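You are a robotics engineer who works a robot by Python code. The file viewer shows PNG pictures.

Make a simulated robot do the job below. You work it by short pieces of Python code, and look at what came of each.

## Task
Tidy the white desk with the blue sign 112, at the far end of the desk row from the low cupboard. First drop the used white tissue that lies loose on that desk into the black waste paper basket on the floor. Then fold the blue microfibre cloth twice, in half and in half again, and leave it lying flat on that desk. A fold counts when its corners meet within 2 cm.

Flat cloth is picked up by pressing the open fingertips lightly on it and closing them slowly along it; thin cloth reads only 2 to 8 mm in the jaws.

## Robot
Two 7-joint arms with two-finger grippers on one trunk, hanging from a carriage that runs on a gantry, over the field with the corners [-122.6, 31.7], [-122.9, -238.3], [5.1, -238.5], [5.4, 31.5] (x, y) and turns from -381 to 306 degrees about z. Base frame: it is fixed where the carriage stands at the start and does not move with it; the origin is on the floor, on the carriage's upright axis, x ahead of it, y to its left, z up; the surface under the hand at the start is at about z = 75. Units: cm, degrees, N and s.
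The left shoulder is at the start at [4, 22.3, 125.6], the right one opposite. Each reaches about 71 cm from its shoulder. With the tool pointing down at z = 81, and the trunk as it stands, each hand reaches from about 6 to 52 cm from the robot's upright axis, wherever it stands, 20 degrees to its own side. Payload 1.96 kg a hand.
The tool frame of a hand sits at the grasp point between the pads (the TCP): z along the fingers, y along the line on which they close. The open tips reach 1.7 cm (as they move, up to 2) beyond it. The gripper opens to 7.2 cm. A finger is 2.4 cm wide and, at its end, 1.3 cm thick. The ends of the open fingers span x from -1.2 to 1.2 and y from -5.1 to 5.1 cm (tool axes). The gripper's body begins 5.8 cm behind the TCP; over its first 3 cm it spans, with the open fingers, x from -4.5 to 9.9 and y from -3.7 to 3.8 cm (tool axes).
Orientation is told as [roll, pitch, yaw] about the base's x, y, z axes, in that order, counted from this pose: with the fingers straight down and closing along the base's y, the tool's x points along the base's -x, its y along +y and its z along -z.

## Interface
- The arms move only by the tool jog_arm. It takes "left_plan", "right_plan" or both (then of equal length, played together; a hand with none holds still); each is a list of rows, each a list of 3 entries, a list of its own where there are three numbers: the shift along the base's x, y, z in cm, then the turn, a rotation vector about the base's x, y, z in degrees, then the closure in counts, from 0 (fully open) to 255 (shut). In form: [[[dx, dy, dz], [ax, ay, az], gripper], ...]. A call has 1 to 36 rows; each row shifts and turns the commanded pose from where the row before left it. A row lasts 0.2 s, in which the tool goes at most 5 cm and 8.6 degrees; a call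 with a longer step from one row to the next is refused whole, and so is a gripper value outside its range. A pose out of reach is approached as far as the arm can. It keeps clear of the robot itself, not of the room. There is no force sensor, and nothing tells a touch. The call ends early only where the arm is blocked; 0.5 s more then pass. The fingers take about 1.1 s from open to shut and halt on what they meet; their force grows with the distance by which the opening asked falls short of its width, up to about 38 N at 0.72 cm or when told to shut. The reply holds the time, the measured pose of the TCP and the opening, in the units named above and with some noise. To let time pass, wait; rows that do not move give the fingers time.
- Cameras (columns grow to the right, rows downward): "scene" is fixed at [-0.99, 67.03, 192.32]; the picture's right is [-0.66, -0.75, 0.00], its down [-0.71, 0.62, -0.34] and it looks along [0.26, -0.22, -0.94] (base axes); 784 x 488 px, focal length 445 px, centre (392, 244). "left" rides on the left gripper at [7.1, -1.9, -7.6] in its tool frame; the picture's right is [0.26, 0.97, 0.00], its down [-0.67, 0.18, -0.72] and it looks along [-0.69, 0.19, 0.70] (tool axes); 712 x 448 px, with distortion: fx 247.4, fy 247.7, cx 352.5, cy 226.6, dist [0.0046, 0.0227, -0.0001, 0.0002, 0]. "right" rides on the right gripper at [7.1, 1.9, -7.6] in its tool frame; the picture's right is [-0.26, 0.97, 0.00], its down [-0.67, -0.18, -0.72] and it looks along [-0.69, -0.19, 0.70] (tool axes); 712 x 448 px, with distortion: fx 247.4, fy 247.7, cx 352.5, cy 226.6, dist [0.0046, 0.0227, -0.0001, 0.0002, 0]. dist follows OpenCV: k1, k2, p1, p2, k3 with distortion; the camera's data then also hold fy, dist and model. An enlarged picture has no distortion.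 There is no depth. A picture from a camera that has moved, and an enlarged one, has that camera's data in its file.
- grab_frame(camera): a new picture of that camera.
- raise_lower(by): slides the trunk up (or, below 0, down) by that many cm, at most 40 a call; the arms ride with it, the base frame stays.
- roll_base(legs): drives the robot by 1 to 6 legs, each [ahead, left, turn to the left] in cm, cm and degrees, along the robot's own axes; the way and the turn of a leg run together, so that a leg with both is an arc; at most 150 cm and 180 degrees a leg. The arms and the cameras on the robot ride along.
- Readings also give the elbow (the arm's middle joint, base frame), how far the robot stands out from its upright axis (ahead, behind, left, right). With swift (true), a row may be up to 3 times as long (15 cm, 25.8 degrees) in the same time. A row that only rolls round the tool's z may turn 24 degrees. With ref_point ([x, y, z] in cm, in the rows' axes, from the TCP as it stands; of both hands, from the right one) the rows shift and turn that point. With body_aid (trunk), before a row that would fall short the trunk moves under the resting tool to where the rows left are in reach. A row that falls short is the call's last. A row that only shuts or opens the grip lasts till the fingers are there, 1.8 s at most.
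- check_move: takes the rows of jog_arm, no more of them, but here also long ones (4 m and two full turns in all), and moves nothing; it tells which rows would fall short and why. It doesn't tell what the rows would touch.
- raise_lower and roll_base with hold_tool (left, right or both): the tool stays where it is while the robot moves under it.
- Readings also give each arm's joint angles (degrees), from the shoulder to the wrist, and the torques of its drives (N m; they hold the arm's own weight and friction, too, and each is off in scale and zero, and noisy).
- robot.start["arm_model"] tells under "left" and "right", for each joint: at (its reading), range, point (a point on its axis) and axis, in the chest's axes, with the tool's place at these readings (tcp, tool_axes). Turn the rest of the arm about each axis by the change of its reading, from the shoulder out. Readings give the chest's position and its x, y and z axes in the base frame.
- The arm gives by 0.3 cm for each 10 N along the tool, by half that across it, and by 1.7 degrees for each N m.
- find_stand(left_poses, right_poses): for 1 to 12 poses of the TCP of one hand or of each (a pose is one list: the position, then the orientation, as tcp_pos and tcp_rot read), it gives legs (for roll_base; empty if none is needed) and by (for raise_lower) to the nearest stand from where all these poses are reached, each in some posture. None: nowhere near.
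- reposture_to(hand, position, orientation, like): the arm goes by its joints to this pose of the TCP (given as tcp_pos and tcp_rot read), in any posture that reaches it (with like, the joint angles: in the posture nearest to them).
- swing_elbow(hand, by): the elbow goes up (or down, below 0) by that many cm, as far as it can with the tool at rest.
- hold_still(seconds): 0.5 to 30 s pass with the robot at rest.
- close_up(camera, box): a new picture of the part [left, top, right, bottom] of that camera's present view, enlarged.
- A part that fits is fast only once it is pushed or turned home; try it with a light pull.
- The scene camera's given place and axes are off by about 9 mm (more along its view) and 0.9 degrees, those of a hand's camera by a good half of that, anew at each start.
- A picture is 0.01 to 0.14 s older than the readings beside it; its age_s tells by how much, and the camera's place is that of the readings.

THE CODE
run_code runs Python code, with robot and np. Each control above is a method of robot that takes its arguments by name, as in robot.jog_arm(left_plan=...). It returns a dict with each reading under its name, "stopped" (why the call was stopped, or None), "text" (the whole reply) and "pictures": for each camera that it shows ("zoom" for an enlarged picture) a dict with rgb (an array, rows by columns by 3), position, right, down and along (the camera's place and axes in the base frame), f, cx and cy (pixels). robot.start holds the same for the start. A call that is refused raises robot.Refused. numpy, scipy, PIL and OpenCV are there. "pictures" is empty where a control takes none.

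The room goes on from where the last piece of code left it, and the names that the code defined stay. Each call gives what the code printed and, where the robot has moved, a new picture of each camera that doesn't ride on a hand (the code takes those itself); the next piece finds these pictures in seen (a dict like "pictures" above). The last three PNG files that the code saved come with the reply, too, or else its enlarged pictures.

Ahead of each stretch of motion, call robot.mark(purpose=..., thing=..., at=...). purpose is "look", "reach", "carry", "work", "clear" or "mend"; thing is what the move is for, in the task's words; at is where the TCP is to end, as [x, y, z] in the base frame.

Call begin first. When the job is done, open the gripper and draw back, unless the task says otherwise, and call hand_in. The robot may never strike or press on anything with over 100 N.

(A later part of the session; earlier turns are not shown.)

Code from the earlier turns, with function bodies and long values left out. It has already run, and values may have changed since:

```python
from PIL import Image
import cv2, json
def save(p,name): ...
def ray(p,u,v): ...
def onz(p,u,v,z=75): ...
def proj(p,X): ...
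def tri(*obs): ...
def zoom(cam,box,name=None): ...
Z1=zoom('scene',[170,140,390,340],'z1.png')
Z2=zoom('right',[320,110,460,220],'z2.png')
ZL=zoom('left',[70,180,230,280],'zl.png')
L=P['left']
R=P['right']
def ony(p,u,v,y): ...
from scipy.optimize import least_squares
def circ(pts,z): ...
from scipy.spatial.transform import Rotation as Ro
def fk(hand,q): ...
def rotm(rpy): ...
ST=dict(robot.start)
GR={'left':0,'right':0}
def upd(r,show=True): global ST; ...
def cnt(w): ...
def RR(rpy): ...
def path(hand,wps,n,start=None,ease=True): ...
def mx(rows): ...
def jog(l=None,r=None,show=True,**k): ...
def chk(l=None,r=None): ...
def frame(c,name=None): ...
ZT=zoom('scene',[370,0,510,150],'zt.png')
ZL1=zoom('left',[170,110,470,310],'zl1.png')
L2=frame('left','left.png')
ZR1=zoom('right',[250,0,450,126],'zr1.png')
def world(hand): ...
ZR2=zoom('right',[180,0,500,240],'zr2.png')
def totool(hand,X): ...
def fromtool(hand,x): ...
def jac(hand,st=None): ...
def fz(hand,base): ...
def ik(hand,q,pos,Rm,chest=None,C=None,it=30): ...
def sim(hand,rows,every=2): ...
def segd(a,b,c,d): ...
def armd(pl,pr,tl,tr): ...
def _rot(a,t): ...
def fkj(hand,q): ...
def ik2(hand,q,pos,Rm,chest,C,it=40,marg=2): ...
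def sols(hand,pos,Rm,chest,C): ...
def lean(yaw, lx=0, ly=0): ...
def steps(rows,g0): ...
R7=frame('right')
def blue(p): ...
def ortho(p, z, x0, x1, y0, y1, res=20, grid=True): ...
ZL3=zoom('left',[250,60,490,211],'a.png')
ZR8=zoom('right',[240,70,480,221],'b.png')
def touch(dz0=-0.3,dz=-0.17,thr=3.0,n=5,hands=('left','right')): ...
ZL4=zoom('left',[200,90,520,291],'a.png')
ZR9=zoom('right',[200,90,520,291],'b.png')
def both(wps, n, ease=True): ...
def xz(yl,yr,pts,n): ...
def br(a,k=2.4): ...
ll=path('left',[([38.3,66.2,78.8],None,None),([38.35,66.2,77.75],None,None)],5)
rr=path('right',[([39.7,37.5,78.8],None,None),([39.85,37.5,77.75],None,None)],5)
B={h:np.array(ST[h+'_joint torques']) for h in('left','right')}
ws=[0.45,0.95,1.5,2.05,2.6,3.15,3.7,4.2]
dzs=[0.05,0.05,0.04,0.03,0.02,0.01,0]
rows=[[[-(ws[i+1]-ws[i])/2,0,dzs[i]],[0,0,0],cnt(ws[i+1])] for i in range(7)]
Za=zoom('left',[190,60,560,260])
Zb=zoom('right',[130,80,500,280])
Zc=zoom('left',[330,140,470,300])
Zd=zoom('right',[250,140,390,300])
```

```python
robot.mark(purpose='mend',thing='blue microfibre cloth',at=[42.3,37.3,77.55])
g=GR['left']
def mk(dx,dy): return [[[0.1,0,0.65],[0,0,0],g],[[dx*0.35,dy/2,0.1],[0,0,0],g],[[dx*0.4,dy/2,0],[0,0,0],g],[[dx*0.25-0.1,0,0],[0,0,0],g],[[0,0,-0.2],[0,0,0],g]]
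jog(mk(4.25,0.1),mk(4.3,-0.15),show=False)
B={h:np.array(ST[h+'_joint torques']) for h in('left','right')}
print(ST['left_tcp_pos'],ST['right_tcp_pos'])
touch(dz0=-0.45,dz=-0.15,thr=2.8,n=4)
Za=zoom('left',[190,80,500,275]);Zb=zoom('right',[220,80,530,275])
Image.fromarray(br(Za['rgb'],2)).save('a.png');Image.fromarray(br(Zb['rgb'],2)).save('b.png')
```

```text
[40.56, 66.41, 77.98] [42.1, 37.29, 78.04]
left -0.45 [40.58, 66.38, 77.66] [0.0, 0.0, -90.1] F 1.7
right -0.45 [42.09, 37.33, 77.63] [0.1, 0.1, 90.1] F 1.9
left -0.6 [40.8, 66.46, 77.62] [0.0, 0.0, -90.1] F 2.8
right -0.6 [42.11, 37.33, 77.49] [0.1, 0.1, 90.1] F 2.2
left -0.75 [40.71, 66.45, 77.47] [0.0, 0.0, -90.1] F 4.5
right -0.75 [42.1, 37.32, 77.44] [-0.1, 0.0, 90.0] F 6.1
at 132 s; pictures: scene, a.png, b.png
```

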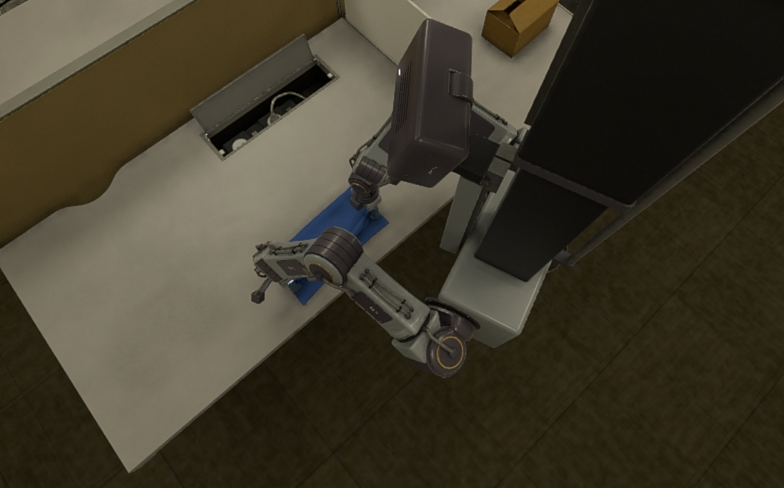

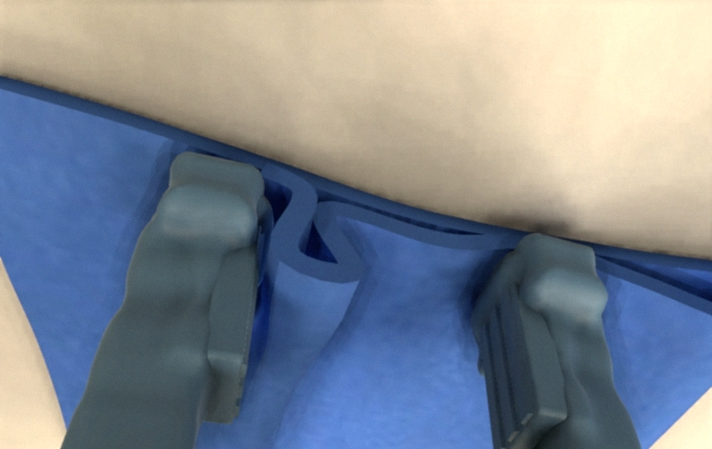

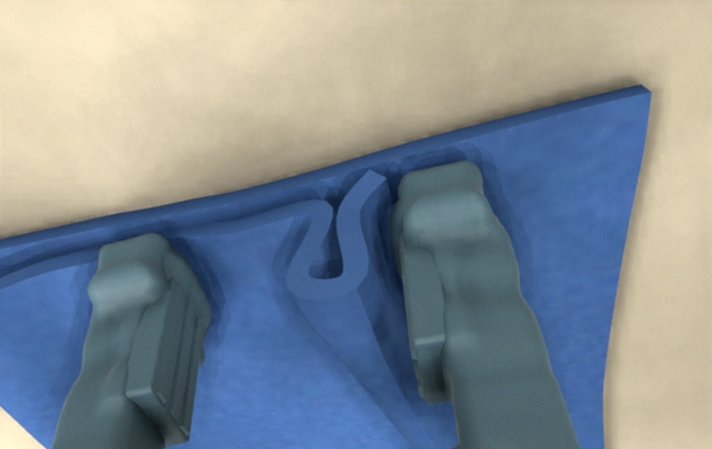

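```python
ws=[4.2,4.7,5.2,5.7,6.2,6.7,7.2];dzs=[0,-0.01,-0.03,-0.05,-0.06,-0.08]
rows=[[[-(ws[i+1]-ws[i])/2,0,dzs[i]],[0,0,0],cnt(ws[i+1])] for i in range(6)]
jog(rows,rows);print([fz(h,B[h]) for h in B])
Za=zoom('left',[150,70,520,303]);Zb=zoom('right',[190,70,560,303])
Image.fromarray(br(Za['rgb'],2)).save('a.png');Image.fromarray(br(Zb['rgb'],2)).save('b.png')
```

```text
t 133.8 stopped None base [5.01, 31.7, 20.2] chest [5.31, 31.56, 103.48]
left [39.28, 66.42, 77.19] [0.6, 0.1, -90.0] w 7.22 q [123.4, -11.6, -13.5, 91.9, -20.6, -30.3, -97.2] el [24.32, 57.25, 115.47] tq [7.92, -0.06, -1.88, -2.69, 0.11, -0.36, 0.09]
right [40.79, 37.43, 77.35] [-0.5, -0.1, 90.1] w 7.18 q [119.5, 2.8, 44.6, 105.1, 41.6, -18.2, -61.7] el [38.62, 20.77, 114.66] tq [7.9, 1.16, 3.74, -0.37, -0.16, -0.47, -0.08]
[4.2, 5.7]
at 134 s; pictures: scene, a.png, b.png
```

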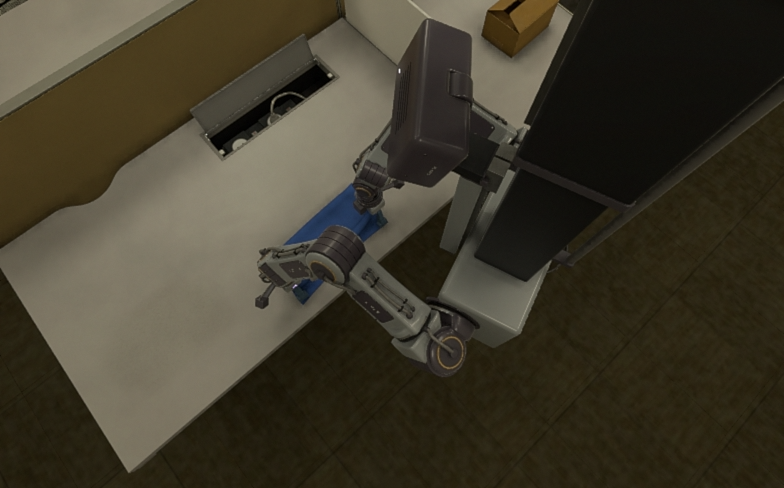

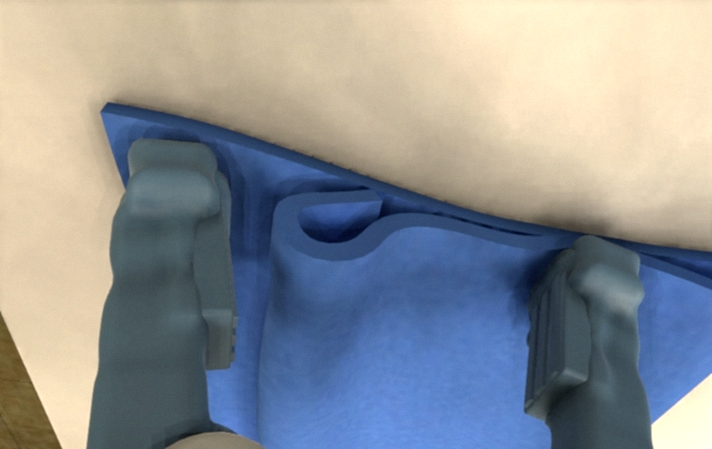

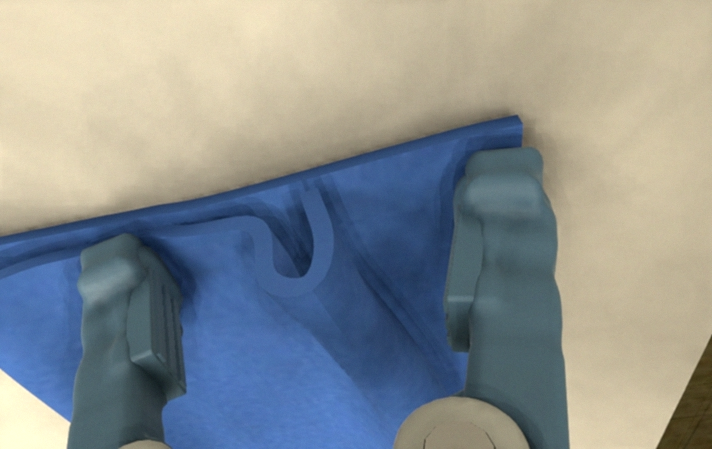

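```python
L7=frame('left');R12=frame('right')
def side(p,y,x0,x1,z0,z1,res=50):
    xs=np.arange(x0,x1,1/res);zs=np.arange(z1,z0,-1/res)
    Z,X=np.meshgrid(zs,xs,indexing='ij');Pn=np.stack([X,np.full_like(X,y),Z],-1)-p['position']
    d=Pn@p['along'];a=Pn@p['right']/d;b=Pn@p['down']/d
    if 'dist' in p:
        k=p['dist'];r2=a*a+b*b;s=1+k[0]*r2+k[1]*r2*r2;a,b=a*s,b*s
    u=a*p['f']+p['cx'];v=b*p.get('fy',p['f'])+p['cy']
    im=br(cv2.remap(p['rgb'],u.astype(np.float32),v.astype(np.float32),cv2.INTER_CUBIC),2.2)
    for x in range(int(np.ceil(x0)),int(x1)+1):
        c_=int((x-x0)*res);cv2.line(im,(c_,im.shape[0]-12),(c_,im.shape[0]),(255,0,0),1);cv2.putText(im,str(x),(c_+2,im.shape[0]-3),0,0.4,(255,0,0),1)
    return im
ZLw=zoom('left',[170,70,610,347]);ZRw=zoom('right',[110,70,530,334])
Image.fromarray(np.vstack([side(ZLw,67.8,31,53,73,79),side(ZRw,35.65,31,53,73,79)])).save('side.png')
Image.fromarray(np.hstack([ortho(L7,75.3,28,54,52,72,24),ortho(R12,75.3,28,54,31,51,24)])).save('o.png')
Zs=zoom('scene',[270,170,410,310],'s.png')
```

```text
at 134 s; pictures: side.png, o.png, s.png
```

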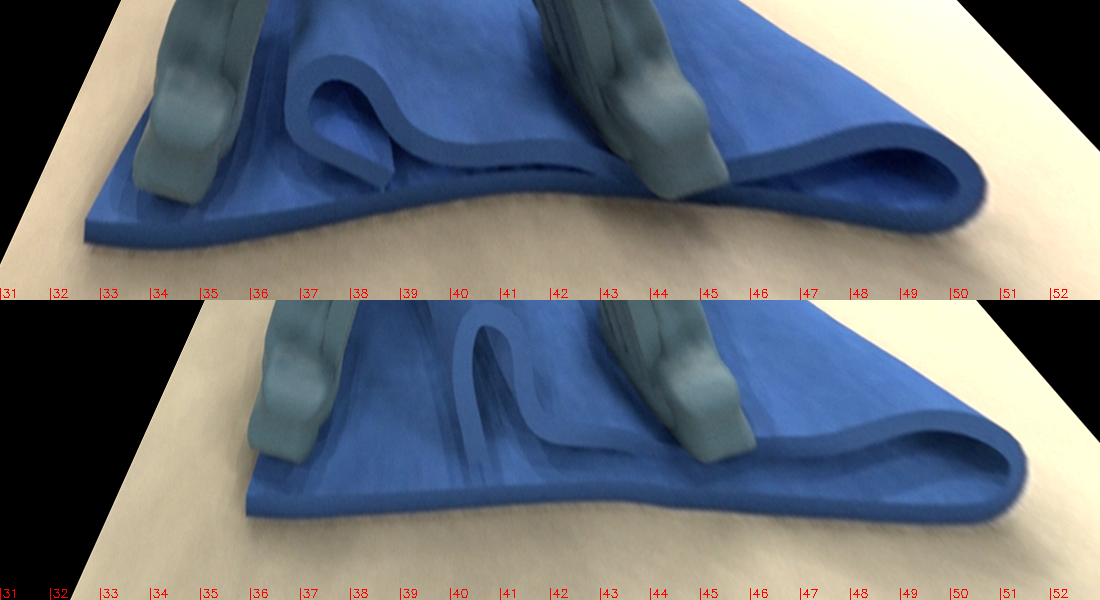

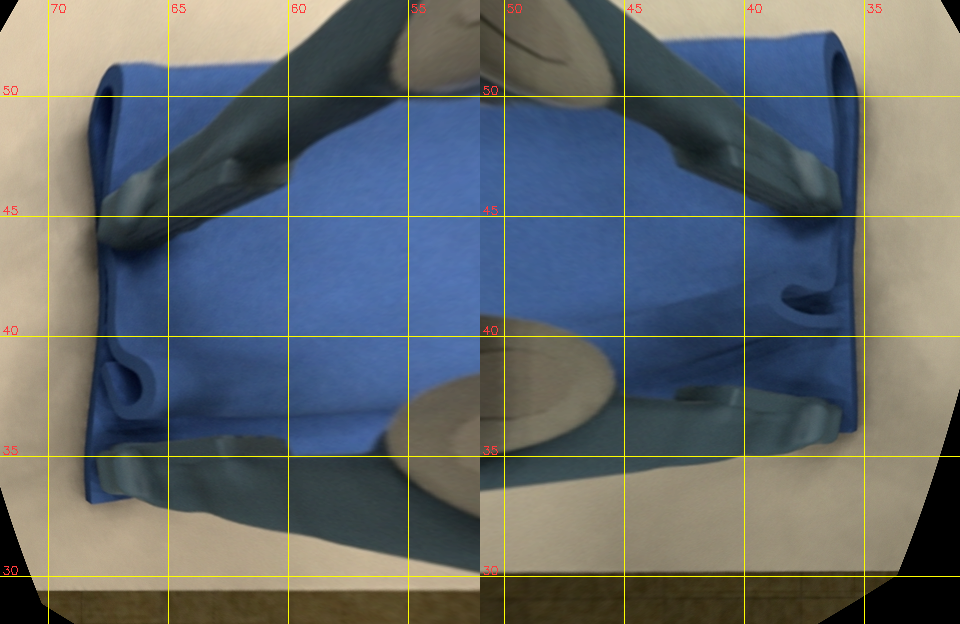

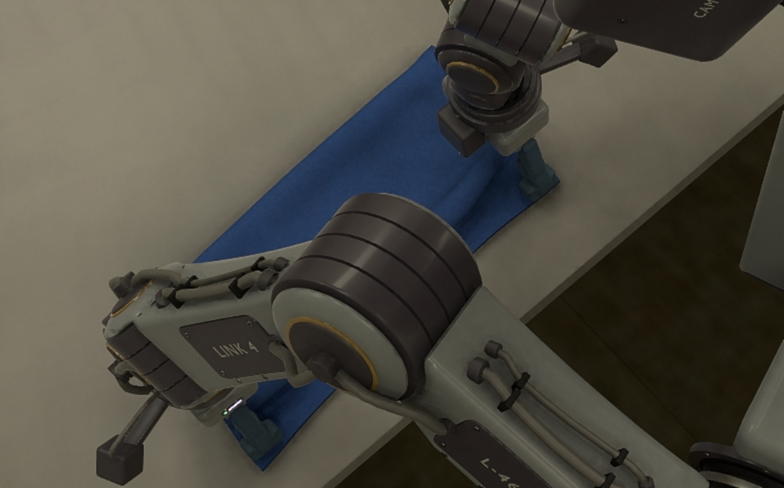

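```python
OBS=[('left',L,'c1',362,306,75.2,1.5),('left',L,'c2',414,215,75.1,1.5),('left',L,'c3',581,249,75.1,1.5),
('left',ZL1,'c2',76,55,75.0,2),('left',ZL1,'c3',619,177,75.0,2),('left',ZL1,'c4',474,419,75.3,2.5),
('left',L2,'c3',396,106,75.0,1.5),('left',L2,'c4',340,268,75.3,1.5),('left',L2,'c1',160,244,75.3,1.5),
('left',ZL3,'c3',178,90,75.0,4),('left',ZL4,'c3',174,104,75.0,5),
('left',ZL,'a',148,151,75.1,4),('left',ZL,'b',426,151,75.1,4),('left',ZL,'c',544,321,75.1,4),('left',ZL,'d',309,320,75.1,4),
('right',Z2,'a',214,213,75.1,4),('right',Z2,'b',443,97,75.1,4),('right',Z2,'d',315,377,75.1,4),
('right',ZR1,'a',141,152,75.1,3),('right',ZR1,'d',299,409,75.1,3),('right',ZR1,'c',525,272,75.1,3),
('right',ZR2,'a',128,226,75.1,3),('right',ZR2,'b',421,9,75.1,3),('right',ZR2,'d',315,425,75.1,3),
('right',R,'c1',653,194,75.2,1.5),('right',R7,'c2',489,204,75.0,1.5),('right',R7,'c3',546,335,75.2,1.5),('right',ZR8,'c2',441,80,75.0,4),('right',ZR9,'c2',468,110,75.0,5),
('scene',Z1,'c1',401,57,75.3,1.5),('scene',Z1,'c2',581,241,75.2,1.5),('scene',Z1,'c3',352,433,75.2,1.5),('scene',Z1,'c4',176,228,75.3,1.5),
('scene',ZT,'a',415,370,75.1,2),('scene',ZT,'b',363,443,75.1,2),('scene',ZT,'c',275,393,75.1,2),('scene',ZT,'d',329,323,75.1,2)]
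def corr(p,c):
    Rc=np.array([p['right'],p['down'],p['along']]).T;q=dict(p)
    q['position']=np.array(p['position'])+Rc@c[:3];Rn=Rc@Ro.from_rotvec(c[3:],degrees=True).as_matrix()
    q['right'],q['down'],q['along']=Rn.T;return q
ids=sorted({o[2] for o in OBS});X0=np.array([onz([o for o in OBS if o[2]==i][0][1],*[o for o in OBS if o[2]==i][0][3:5])[:2] for i in ids])
s0=robot.start
def tp(h,x): return rotm(s0[h+'_tcp_rot'])@np.array(x)+s0[h+'_tcp_pos']
FT=[('left',L,tp('left',[1.1,-5.0,1.45]),220,145),('left',L,tp('left',[1.1,5.0,1.45]),482,203),('right',R,tp('right',[1.1,5.0,1.45]),470,149),('right',R,tp('right',[1.1,-5.0,1.45]),232,202)]
def res(v):
    C={'left':v[:6],'right':v[6:12],'scene':v[12:18]};X=v[18:].reshape(-1,2);r=[]
    for cam,p,i,u,w,z,s in OBS: r+=list((proj(corr(p,C[cam]),np.r_[X[ids.index(i)],z])-[u,w])/s)
    for cam,p,Xf,u,w in FT: r+=list((proj(corr(p,C[cam]),Xf)-[u,w])/4)
    return np.r_[r,v[:12]/np.tile([.5,.5,.8,.6,.6,.6],2),v[12:18]/[1,1,1.5,1,1,1]]
sol=least_squares(res,np.r_[np.zeros(18),X0.ravel()]);v=sol.x
CAL={'left':v[:6],'right':v[6:12],'scene':v[12:18]};print(CAL);print(dict(zip(ids,np.round(v[18:].reshape(-1,2),2).tolist())));print('rms',np.sqrt(np.mean(sol.fun**2)),np.round(sol.fun[-26:-18],1))
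_frame,_zoom=frame,zoom
def frame(c,name=None): return corr(_frame(c,name),CAL[c])
def zoom(c,box,name=None): return corr(_zoom(c,box,name),CAL[c])
cl,cr=corr(ZLw,CAL['left']),corr(ZRw,CAL['right'])
Image.fromarray(np.vstack([side(cl,67.7,31,53,73,79),side(cr,35.9,31,53,73,79)])).save('side.png')
Image.fromarray(np.hstack([ortho(corr(L7,CAL['left']),75.3,28,54,52,72,24),ortho(corr(R12,CAL['right']),75.3,28,54,31,51,24)])).save('o.png')
```

```text
{'left': array([-0.01, -0.02,  0.74, -0.39, -0.3 , -0.14]), 'right': array([ 0.18,  0.29, -0.1 ,  0.78, -0.06, -0.1 ]), 'scene': array([-0.2 , -0.26,  1.87, -0.37,  0.22,  0.71])}
{'a': [50.38, -1.84], 'b': [47.93, 7.41], 'c': [57.29, 9.83], 'c1': [70.14, 45.98], 'c2': [37.79, 45.25], 'c3': [37.6, 77.53], 'c4': [69.71, 78.42], 'd': [59.64, 0.51]}
rms 0.7467063088818967 [ 2.8  1.  -2.5  0.2 -1.4 -0.3  2.3 -0.6]
at 134 s; pictures: side.png, o.png
```

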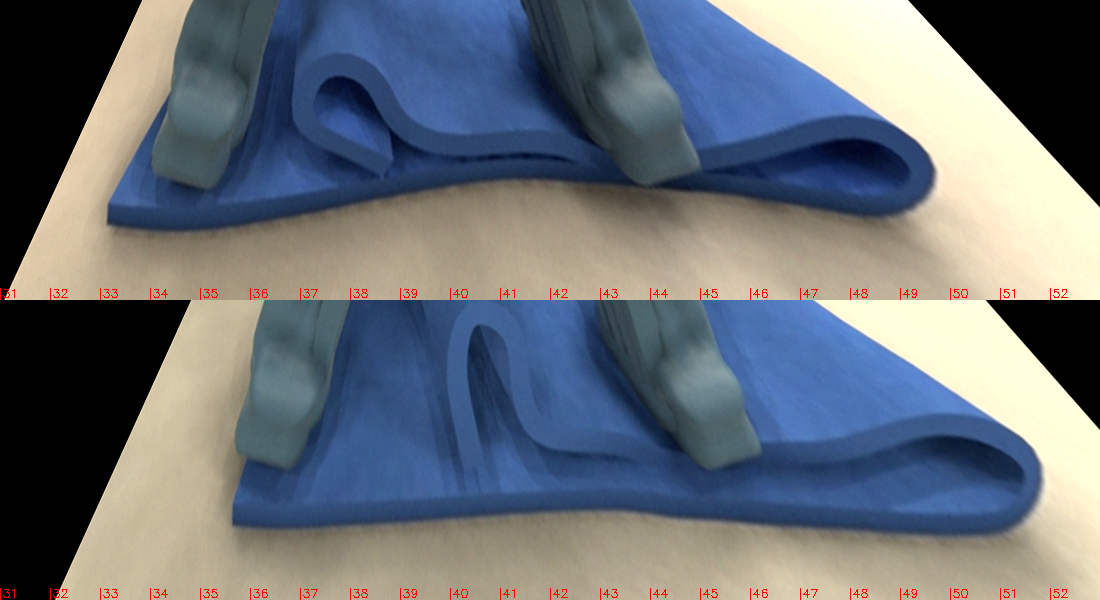

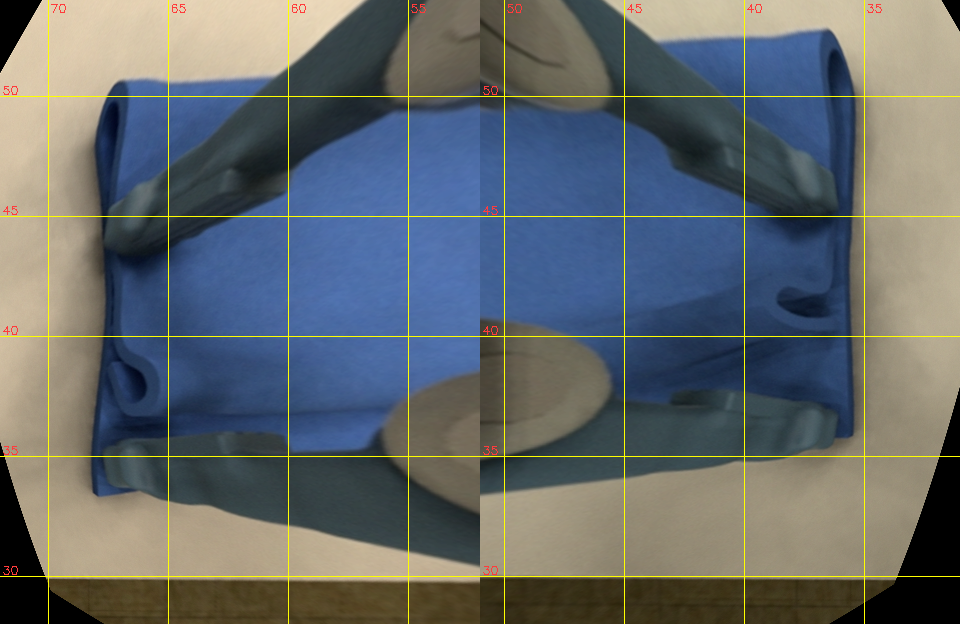

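```python
robot.mark(purpose='mend',thing='blue microfibre cloth',at=[40.8,37.4,77.4])
ws=[7.2,6.0,4.8,3.6,2.5,1.5,0.7,0];dzs=[0.45,0.2,0.08,0,-0.08,-0.2,-0.15,-0.05]
def mk(dx): return [[[0 if i==0 else dx/7,0,dzs[i]],[0,0,0],cnt(ws[i])] for i in range(8)]
jog(mk(-1.2),mk(0.0));print([fz(h,B[h]) for h in B])
Za=zoom('left',[190,80,560,313]);Zb=zoom('right',[130,80,500,313])
Image.fromarray(br(Za['rgb'],2)).save('a.png');Image.fromarray(br(Zb['rgb'],2)).save('b.png')
```

```text
t 136.0 stopped None base [5.01, 31.71, 20.2] chest [5.32, 31.57, 103.48]
left [38.07, 66.43, 77.37] [0.3, -0.2, -89.8] w 0.71 q [124.9, -11.8, -13.9, 95.2, -21.0, -29.0, -98.0] el [23.79, 57.2, 115.78] tq [7.99, 0.64, -2.21, -2.14, -0.02, -0.31, 0.05]
right [40.84, 37.44, 77.44] [-0.1, -0.1, 90.1] w 0.59 q [119.6, 2.6, 44.6, 104.9, 41.5, -18.7, -61.8] el [38.27, 20.76, 114.77] tq [8.49, 0.21, 3.68, -0.54, 0.02, -0.45, 0.0]
[4.4, 4.8]
at 136 s; pictures: scene, a.png, b.png
```

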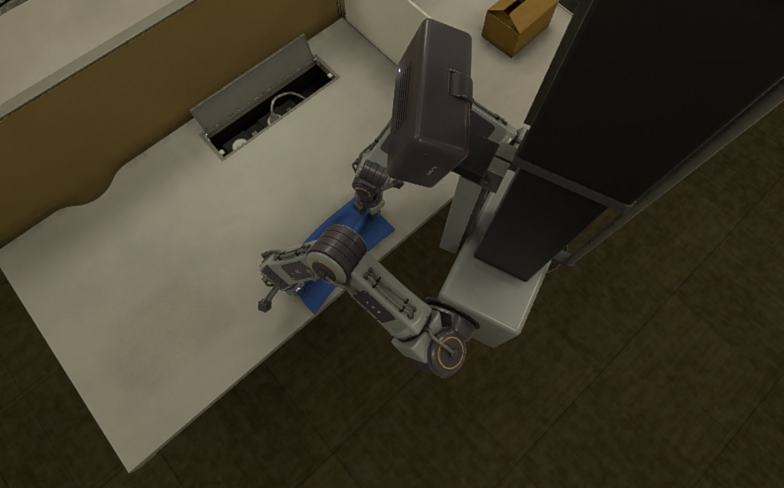

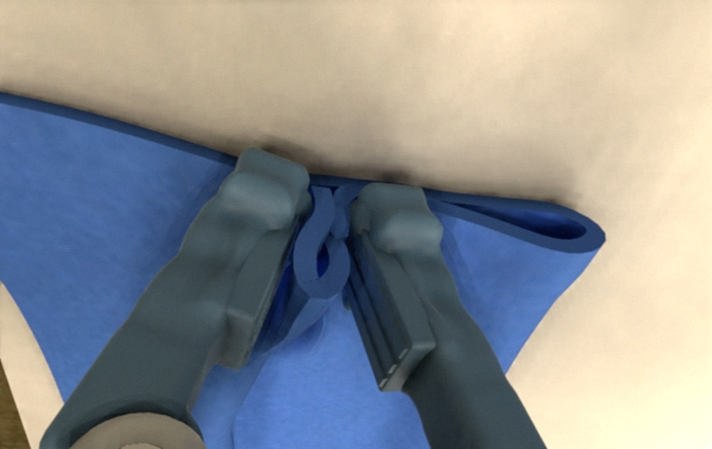

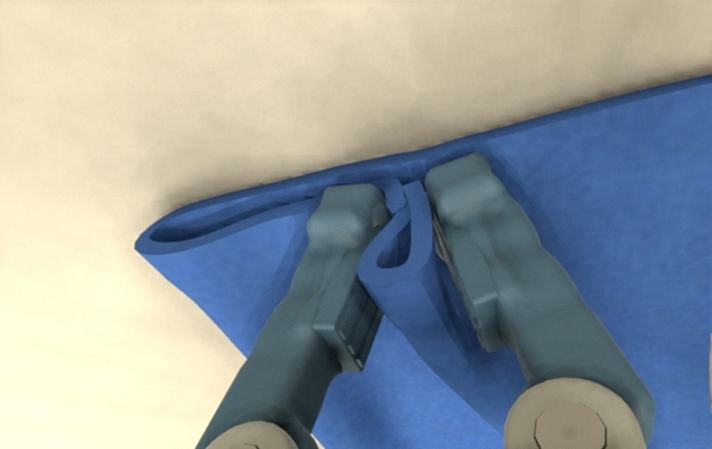

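```python
L8=frame('left');R13=frame('right')
Image.fromarray(np.hstack([ortho(L8,75.3,26,52,52,72,24),ortho(R13,75.3,26,52,31,51,24)])).save('o.png')
print('crease',onz(Za,606,238,75.7),onz(Zb,135,247,75.7))
def arc(hand,xe,ln):
    p=np.array(ST[hand+'_tcp_pos']);yaw=-90 if hand=='left' else 90;c=(p[0]+xe)/2;r_=(xe-p[0])/2
    w=[]
    for a in (40,90,140): w.append(([c-r_*np.cos(np.radians(a)),p[1],77.6+0.86*r_*np.sin(np.radians(a))],lean(yaw,ln*a/180),None))
    w.append(([xe,p[1],78.2],lean(yaw,ln),None));return path(hand,w,12)
for ln in (0,-6,-10):
    ll=arc('left',53.2,ln);rr=arc('right',55.3,0);o=chk(ll,rr)
```

```text
crease [44.87 67.78 75.7 ] [48.28 36.39 75.7 ]
L step (np.float64(2.56), np.float64(0.15))
R step (np.float64(2.43), np.float64(0.07))
left hand would fall short: row 12 (row 12: the arm is stretched; short by 0.7 cm and 0.0 degrees; the last pose is in reach with the trunk moved by -5.0 cm; with body_aid the robot looks for a place from which the rows are in reach)
L step (np.float64(2.56), np.float64(0.66))
R step (np.float64(2.43), np.float64(0.07))
every row is in reach
L step (np.float64(2.56), np.float64(1.1))
R step (np.float64(2.43), np.float64(0.07))
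every row is in reach
at 136 s; pictures: scene, o.png
```

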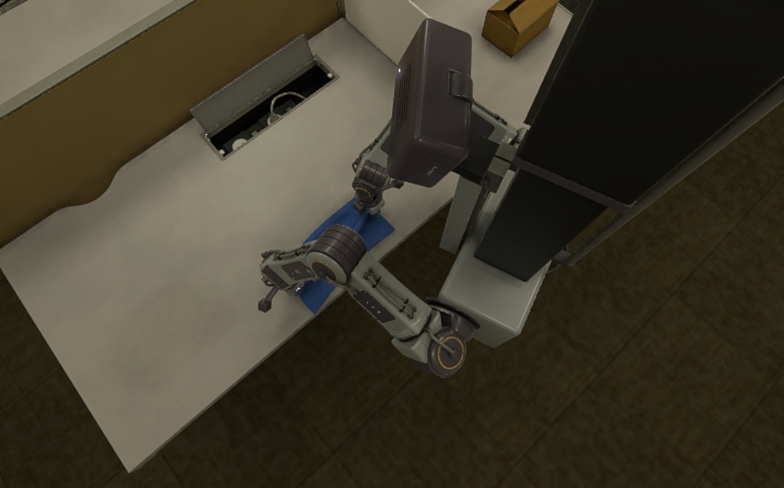

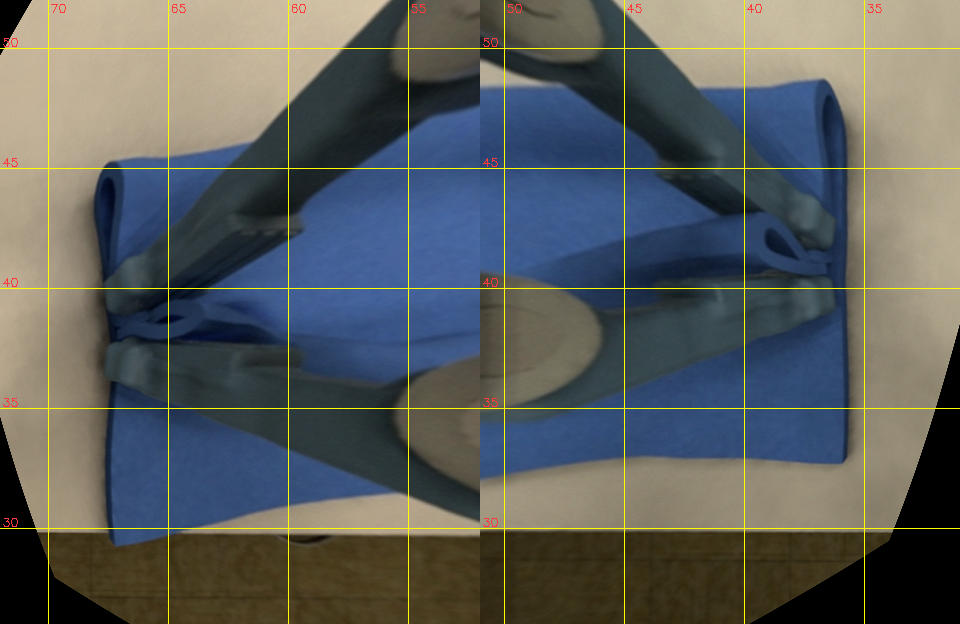

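```python
def arc2(hand,xc,xe,ln):
    p=np.array(ST[hand+'_tcp_pos']);yaw=-90 if hand=='left' else 90;r_=xc-p[0];w=[]
    for a in (40,90,135): w.append(([xc-r_*np.cos(np.radians(a)),p[1],77.6+0.88*r_*np.sin(np.radians(a))],lean(yaw,ln*a/180),None))
    w.append(([xe,p[1],78.1],lean(yaw,ln),None));return path(hand,w,13)
for ln in (-8,-11,-14):
    ll=arc2('left',45.2,54.8,ln);rr=arc2('right',48.3,56.0,-2);o=chk(ll,rr)
    if 'short' not in o['text']:break
assert 'short' not in o['text']
robot.mark(purpose='mend',thing='blue microfibre cloth',at=[56,37.4,78.1])
jog(ll,rr)
L9=frame('left','left.png');R14=frame('right','right.png')
```

```text
L step (np.float64(2.37), np.float64(0.82))
R step (np.float64(2.35), np.float64(0.21))
every row is in reach
t 139.1 stopped None base [5.01, 31.71, 20.2] chest [5.13, 31.52, 103.78]
left [54.7, 66.32, 78.02] [7.3, 0.3, -90.3] w 0.71 q [91.4, -5.6, -3.6, 20.5, -12.2, -63.1, -93.6] el [26.26, 60.67, 101.49] tq [11.68, -1.24, -0.6, -6.16, -0.1, 0.16, 0.18]
right [55.87, 37.38, 77.82] [-1.6, 0.1, 89.7] w 0.59 q [110.1, -2.6, 29.4, 63.9, 37.5, -40.7, -83.5] el [39.4, 23.12, 110.19] tq [12.64, 0.86, 1.97, -2.34, 0.11, 0.09, 0.06]
at 139 s; pictures: scene, left.png, right.png
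```

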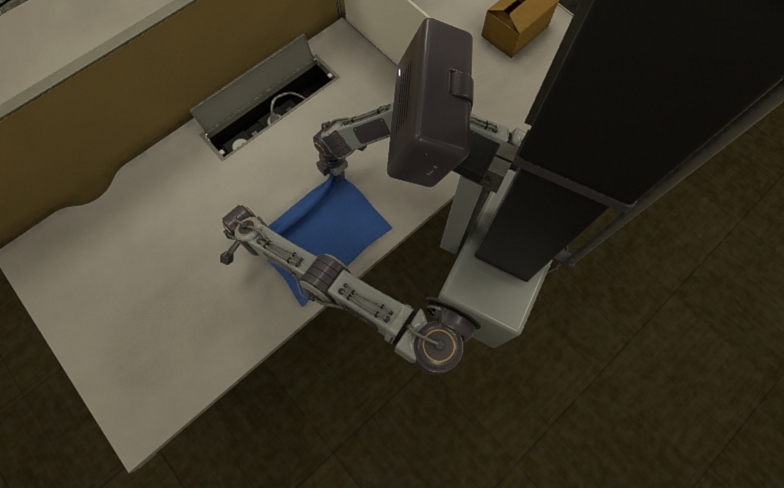

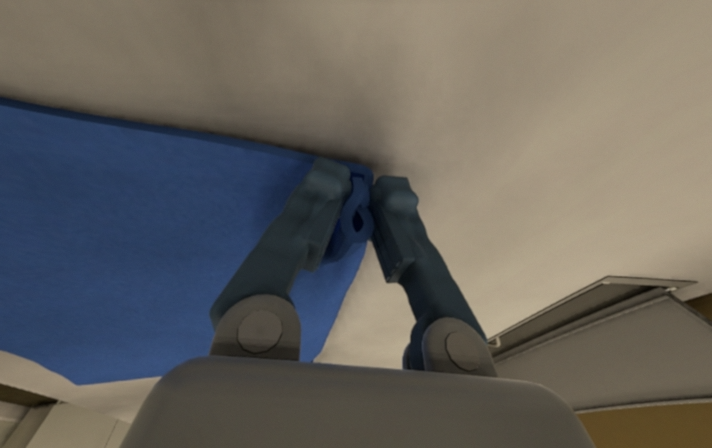

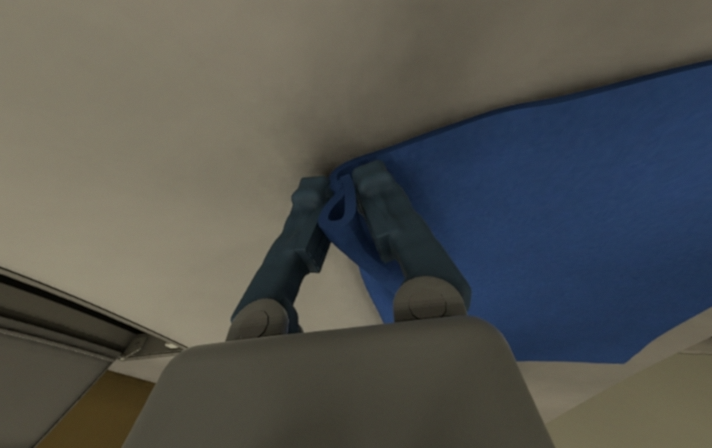

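```python
G1=cnt(4.0)
def mk(dx,dl): return [[[dx/3,0,0.1],[0,dl/3,0],cnt(1.8)],[[dx/3,0,0.1],[0,dl/3,0],cnt(3.0)],[[dx/3,0,0.2],[0,dl/3,0],G1],[[0,0,0.8],[0,0,0],G1],[[0,0,1.6],[0,0,0],G1],[[0,0,1.4],[0,0,0],G1]]
ll,rr=mk(1.0,-3),mk(1.5,0);o=chk(ll,rr);assert 'short' not in o['text']
jog(ll,rr)
L10=frame('left','left.png');R15=frame('right','right.png');Zs=zoom('scene',[240,160,420,320],'s.png')
```

```text
L step (np.float64(1.6), np.float64(1.0))
R step (np.float64(1.6), np.float64(0.0))
every row is in reach
t 141.0 stopped None base [5.01, 31.71, 20.2] chest [5.12, 31.52, 103.78]
left [55.62, 66.34, 82.42] [10.6, 0.4, -90.3] w 3.94 q [99.4, -5.7, -4.8, 27.6, -16.3, -60.3, -90.2] el [26.44, 60.53, 105.14] tq [11.82, 0.48, -0.51, -6.43, 0.01, 0.06, 0.03]
right [57.54, 37.26, 82.06] [-1.6, 0.0, 89.7] w 3.97 q [114.3, -3.7, 27.3, 60.3, 37.9, -48.2, -85.1] el [38.6, 23.5, 112.09] tq [12.64, 0.37, 1.37, -2.97, 0.07, -0.09, 0.0]
at 141 s; pictures: scene, left.png, right.png, s.png
```

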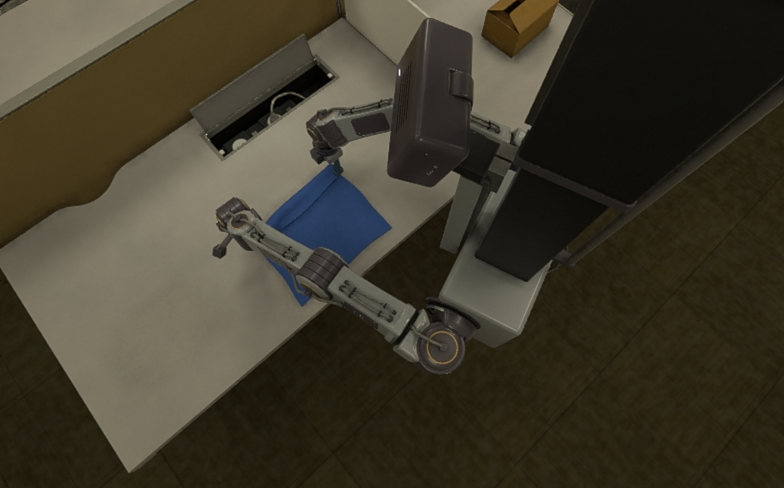

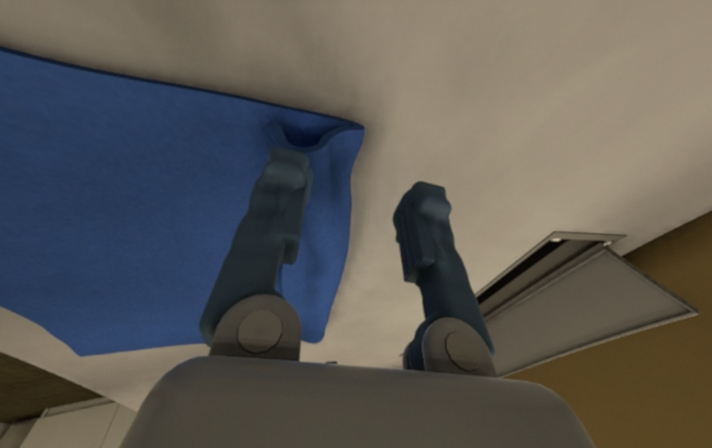

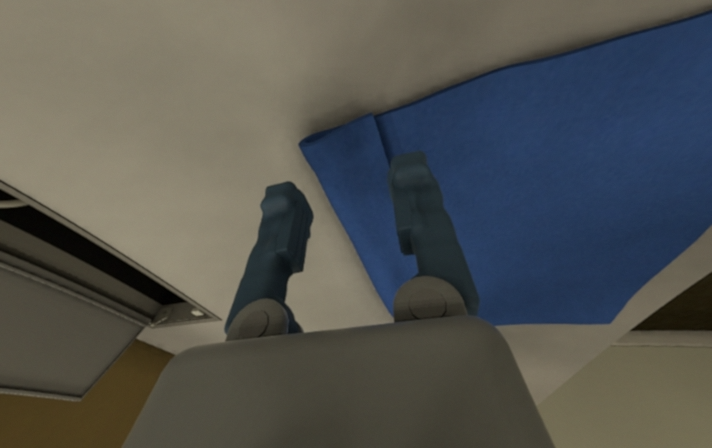

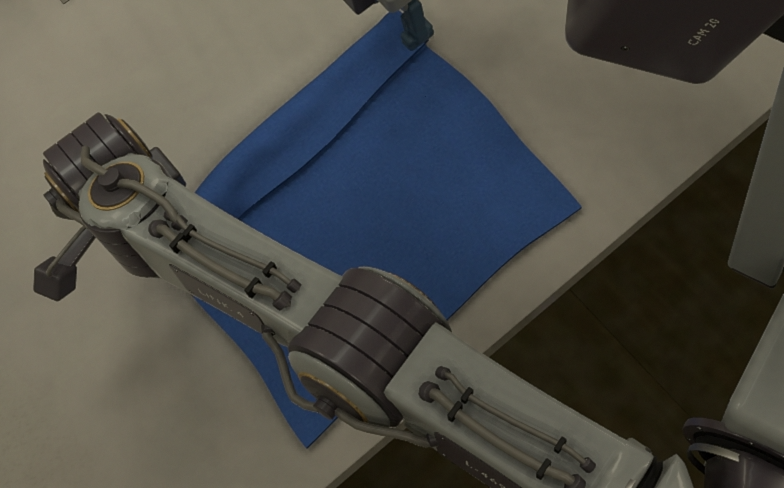

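```python
Image.fromarray(np.hstack([ortho(L10,75.3,28,64,56,72,22),ortho(R15,75.3,28,64,31,47,22),ortho(Zs,75.3,28,64,31,72,22)])).save('o.png')
print('near corners',onz(Zs,581,208,75.2),onz(Zs,307,447,75.2),onz(L10,80,356,75.2),onz(R15,611,323,75.2))
Za=zoom('left',[240,80,400,180]);Zb=zoom('right',[280,80,440,180])
Image.fromarray(np.vstack([br(Za['rgb'],2),br(Zb['rgb'],2)])).save('a.png')
```

```text
near corners [33.67 36.1  75.2 ] [33.09 68.35 75.2 ] [33.08 35.14 75.2 ] [33.2  68.12 75.2 ]
at 141 s; pictures: o.png, a.png
```

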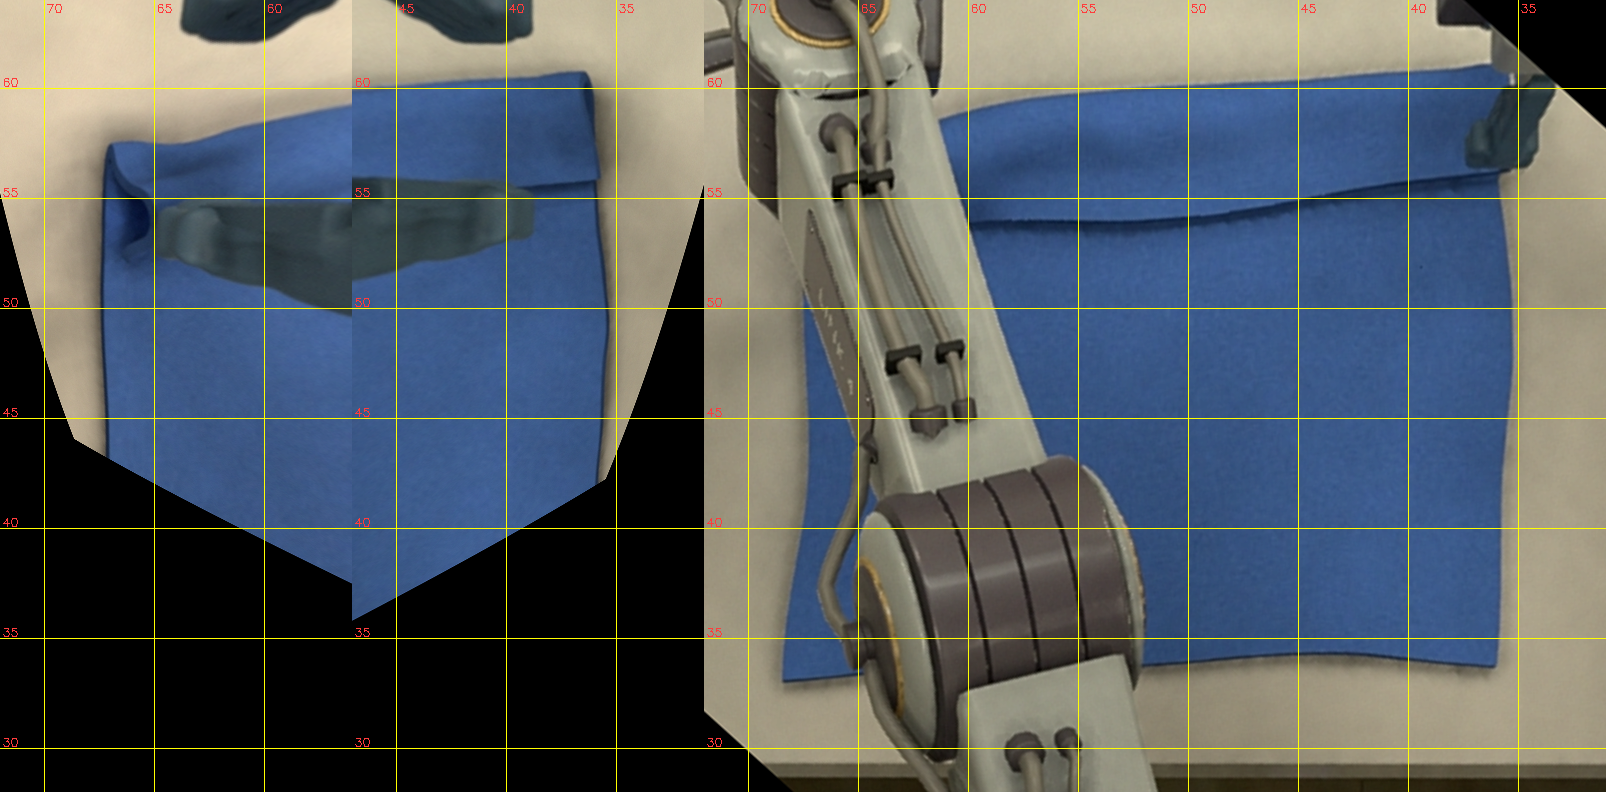

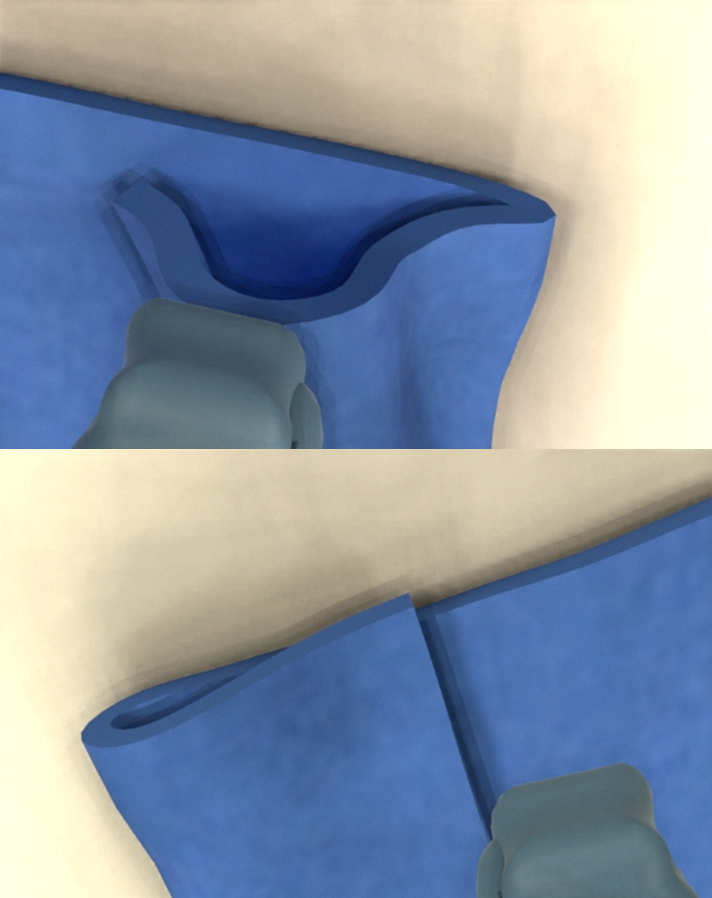

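```python
G2=cnt(3.6)
ll=steps(path('left',[([50.2,65.8,81.6],[0,0,-90],G2),([49.15,65.7,80.0],None,None),([49.15,65.7,77.75],None,None)],8),GR['left'])
rr=steps(path('right',[([50.8,37.0,81.2],[0,0,90],G2),([49.65,37.0,79.6],None,None),([49.65,37.0,77.75],None,None)],8),GR['right'])
o=chk(ll,rr);assert 'short' not in o['text']
robot.mark(purpose='mend',thing='blue microfibre cloth',at=[49.65,37.0,77.2])
jog(ll,rr)
B={h:np.array(ST[h+'_joint torques']) for h in('left','right')}
Za=zoom('left',[220,90,560,304]);Zb=zoom('right',[170,90,510,304])
Image.fromarray(br(Za['rgb'],2)).save('a.png');Image.fromarray(br(Zb['rgb'],2)).save('b.png')
L11=frame('left');R16=frame('right')
Image.fromarray(np.hstack([ortho(L11,75.3,30,62,58,72,22),ortho(R16,75.3,30,62,31,45,22)])).save('o.png')
```

```text
L step (np.float64(1.75), np.float64(2.96))
R step (np.float64(1.87), np.float64(0.42))
every row is in reach
t 143.0 stopped None base [5.01, 31.7, 20.2] chest [5.11, 31.45, 103.58]
left [49.17, 65.66, 77.44] [-0.1, -0.2, -89.9] w 3.56 q [106.1, -8.6, -10.2, 51.0, -21.0, -53.5, -87.5] el [26.54, 59.53, 108.02] tq [11.41, -0.56, -1.32, -5.31, -0.12, -0.01, 0.06]
right [49.53, 37.04, 77.74] [-0.1, 0.0, 90.1] w 3.54 q [116.2, 2.3, 37.2, 84.6, 40.4, -30.3, -76.5] el [39.24, 20.84, 112.95] tq [11.54, 0.38, 3.34, -1.94, 0.02, 0.04, -0.01]
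at 143 s; pictures: scene, a.png, b.png, o.png
```

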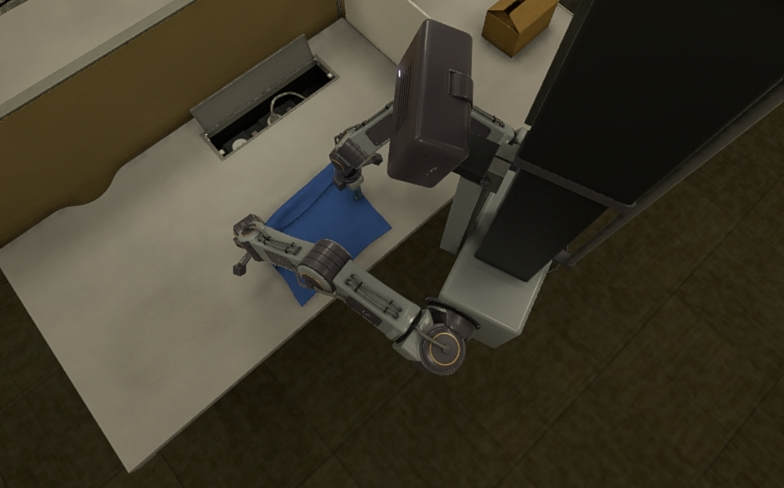

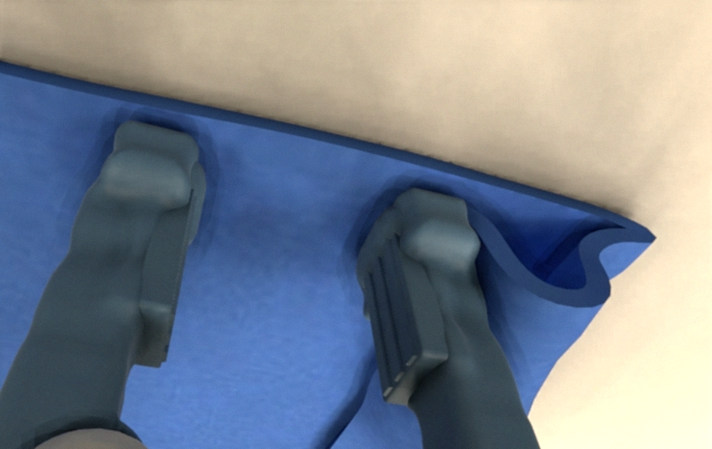

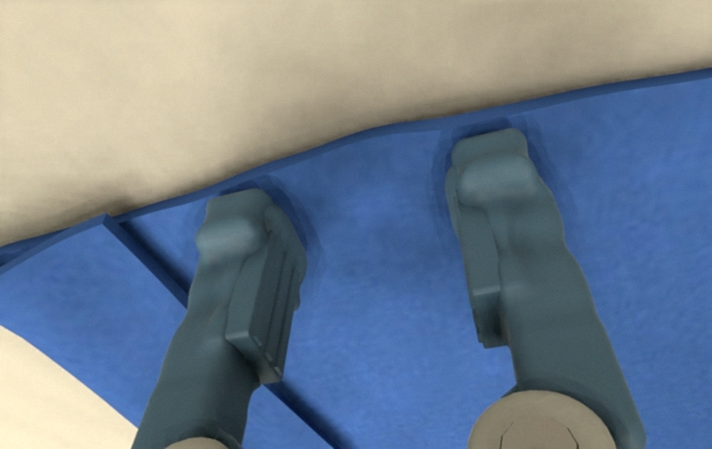

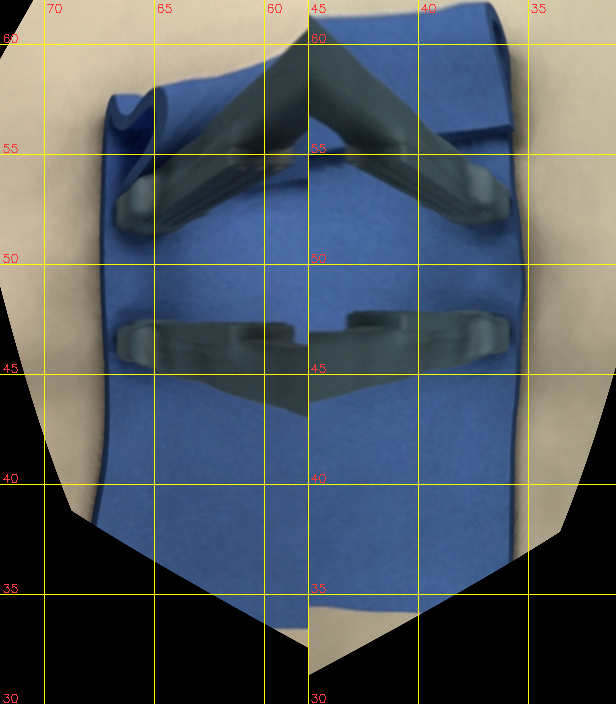

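```python
jog([[[0.05,0,-0.15],[0,0,0],G2]],[[[0.1,0,-0.4],[0,0,0],G2]],show=False)
print(ST['left_tcp_pos'],ST['right_tcp_pos'],[fz(h,B[h]) for h in B])
touch(dz0=-0.15,dz=-0.15,thr=3.0,n=4)
Za=zoom('left',[220,90,560,304]);Image.fromarray(br(Za['rgb'],2)).save('c.png')
assert ST['left_tcp_pos'][2]<77.4 and ST['right_tcp_pos'][2]<77.4
gs=np.linspace(G2,255,7)[1:];dzs=[-0.01,-0.02,-0.03,-0.04,-0.05,-0.04]
rows=[[[0,0,d],[0,0,0],int(round(g))] for g,d in zip(gs,dzs)]
r=jog(rows,rows);print([fz(h,B[h]) for h in B])
Za=zoom('left',[220,90,560,304]);Zb=zoom('right',[170,90,510,304])
Image.fromarray(br(Za['rgb'],2)).save('a.png');Image.fromarray(br(Zb['rgb'],2)).save('b.png')
```

```text
[49.17, 65.69, 77.43] [49.49, 37.06, 77.46] [1.8, 0.4]
left -0.15 [49.18, 65.69, 77.4] [0.0, -0.2, -89.9] F 1.9
right -0.15 [49.52, 37.03, 77.3] [-0.1, 0.0, 90.1] F 2.8
left -0.3 [49.25, 65.73, 77.21] [0.0, -0.2, -89.9] F 4.4
right -0.3 [49.54, 37.03, 77.25] [-0.1, 0.0, 90.1] F 5.5
t 170.5 stopped None base [5.01, 31.71, 20.2] chest [5.25, 31.5, 103.51]
left [49.36, 65.87, 77.14] [0.4, 0.0, -89.8] w 0.36 q [105.4, -8.7, -10.4, 50.6, -20.8, -52.7, -87.5] el [26.57, 59.55, 107.62] tq [9.18, 0.34, -1.07, -3.88, 0.07, -0.12, 0.1]
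right [49.52, 36.86, 77.07] [-0.2, -0.2, 90.2] w 0.57 q [115.2, 2.2, 36.9, 84.3, 39.6, -29.4, -76.5] el [39.48, 21.0, 112.66] tq [9.72, 0.3, 2.08, -1.1, 0.12, 0.08, -0.02]
[4.8, 5.1]
at 171 s; pictures: scene, c.png, a.png, b.png
```

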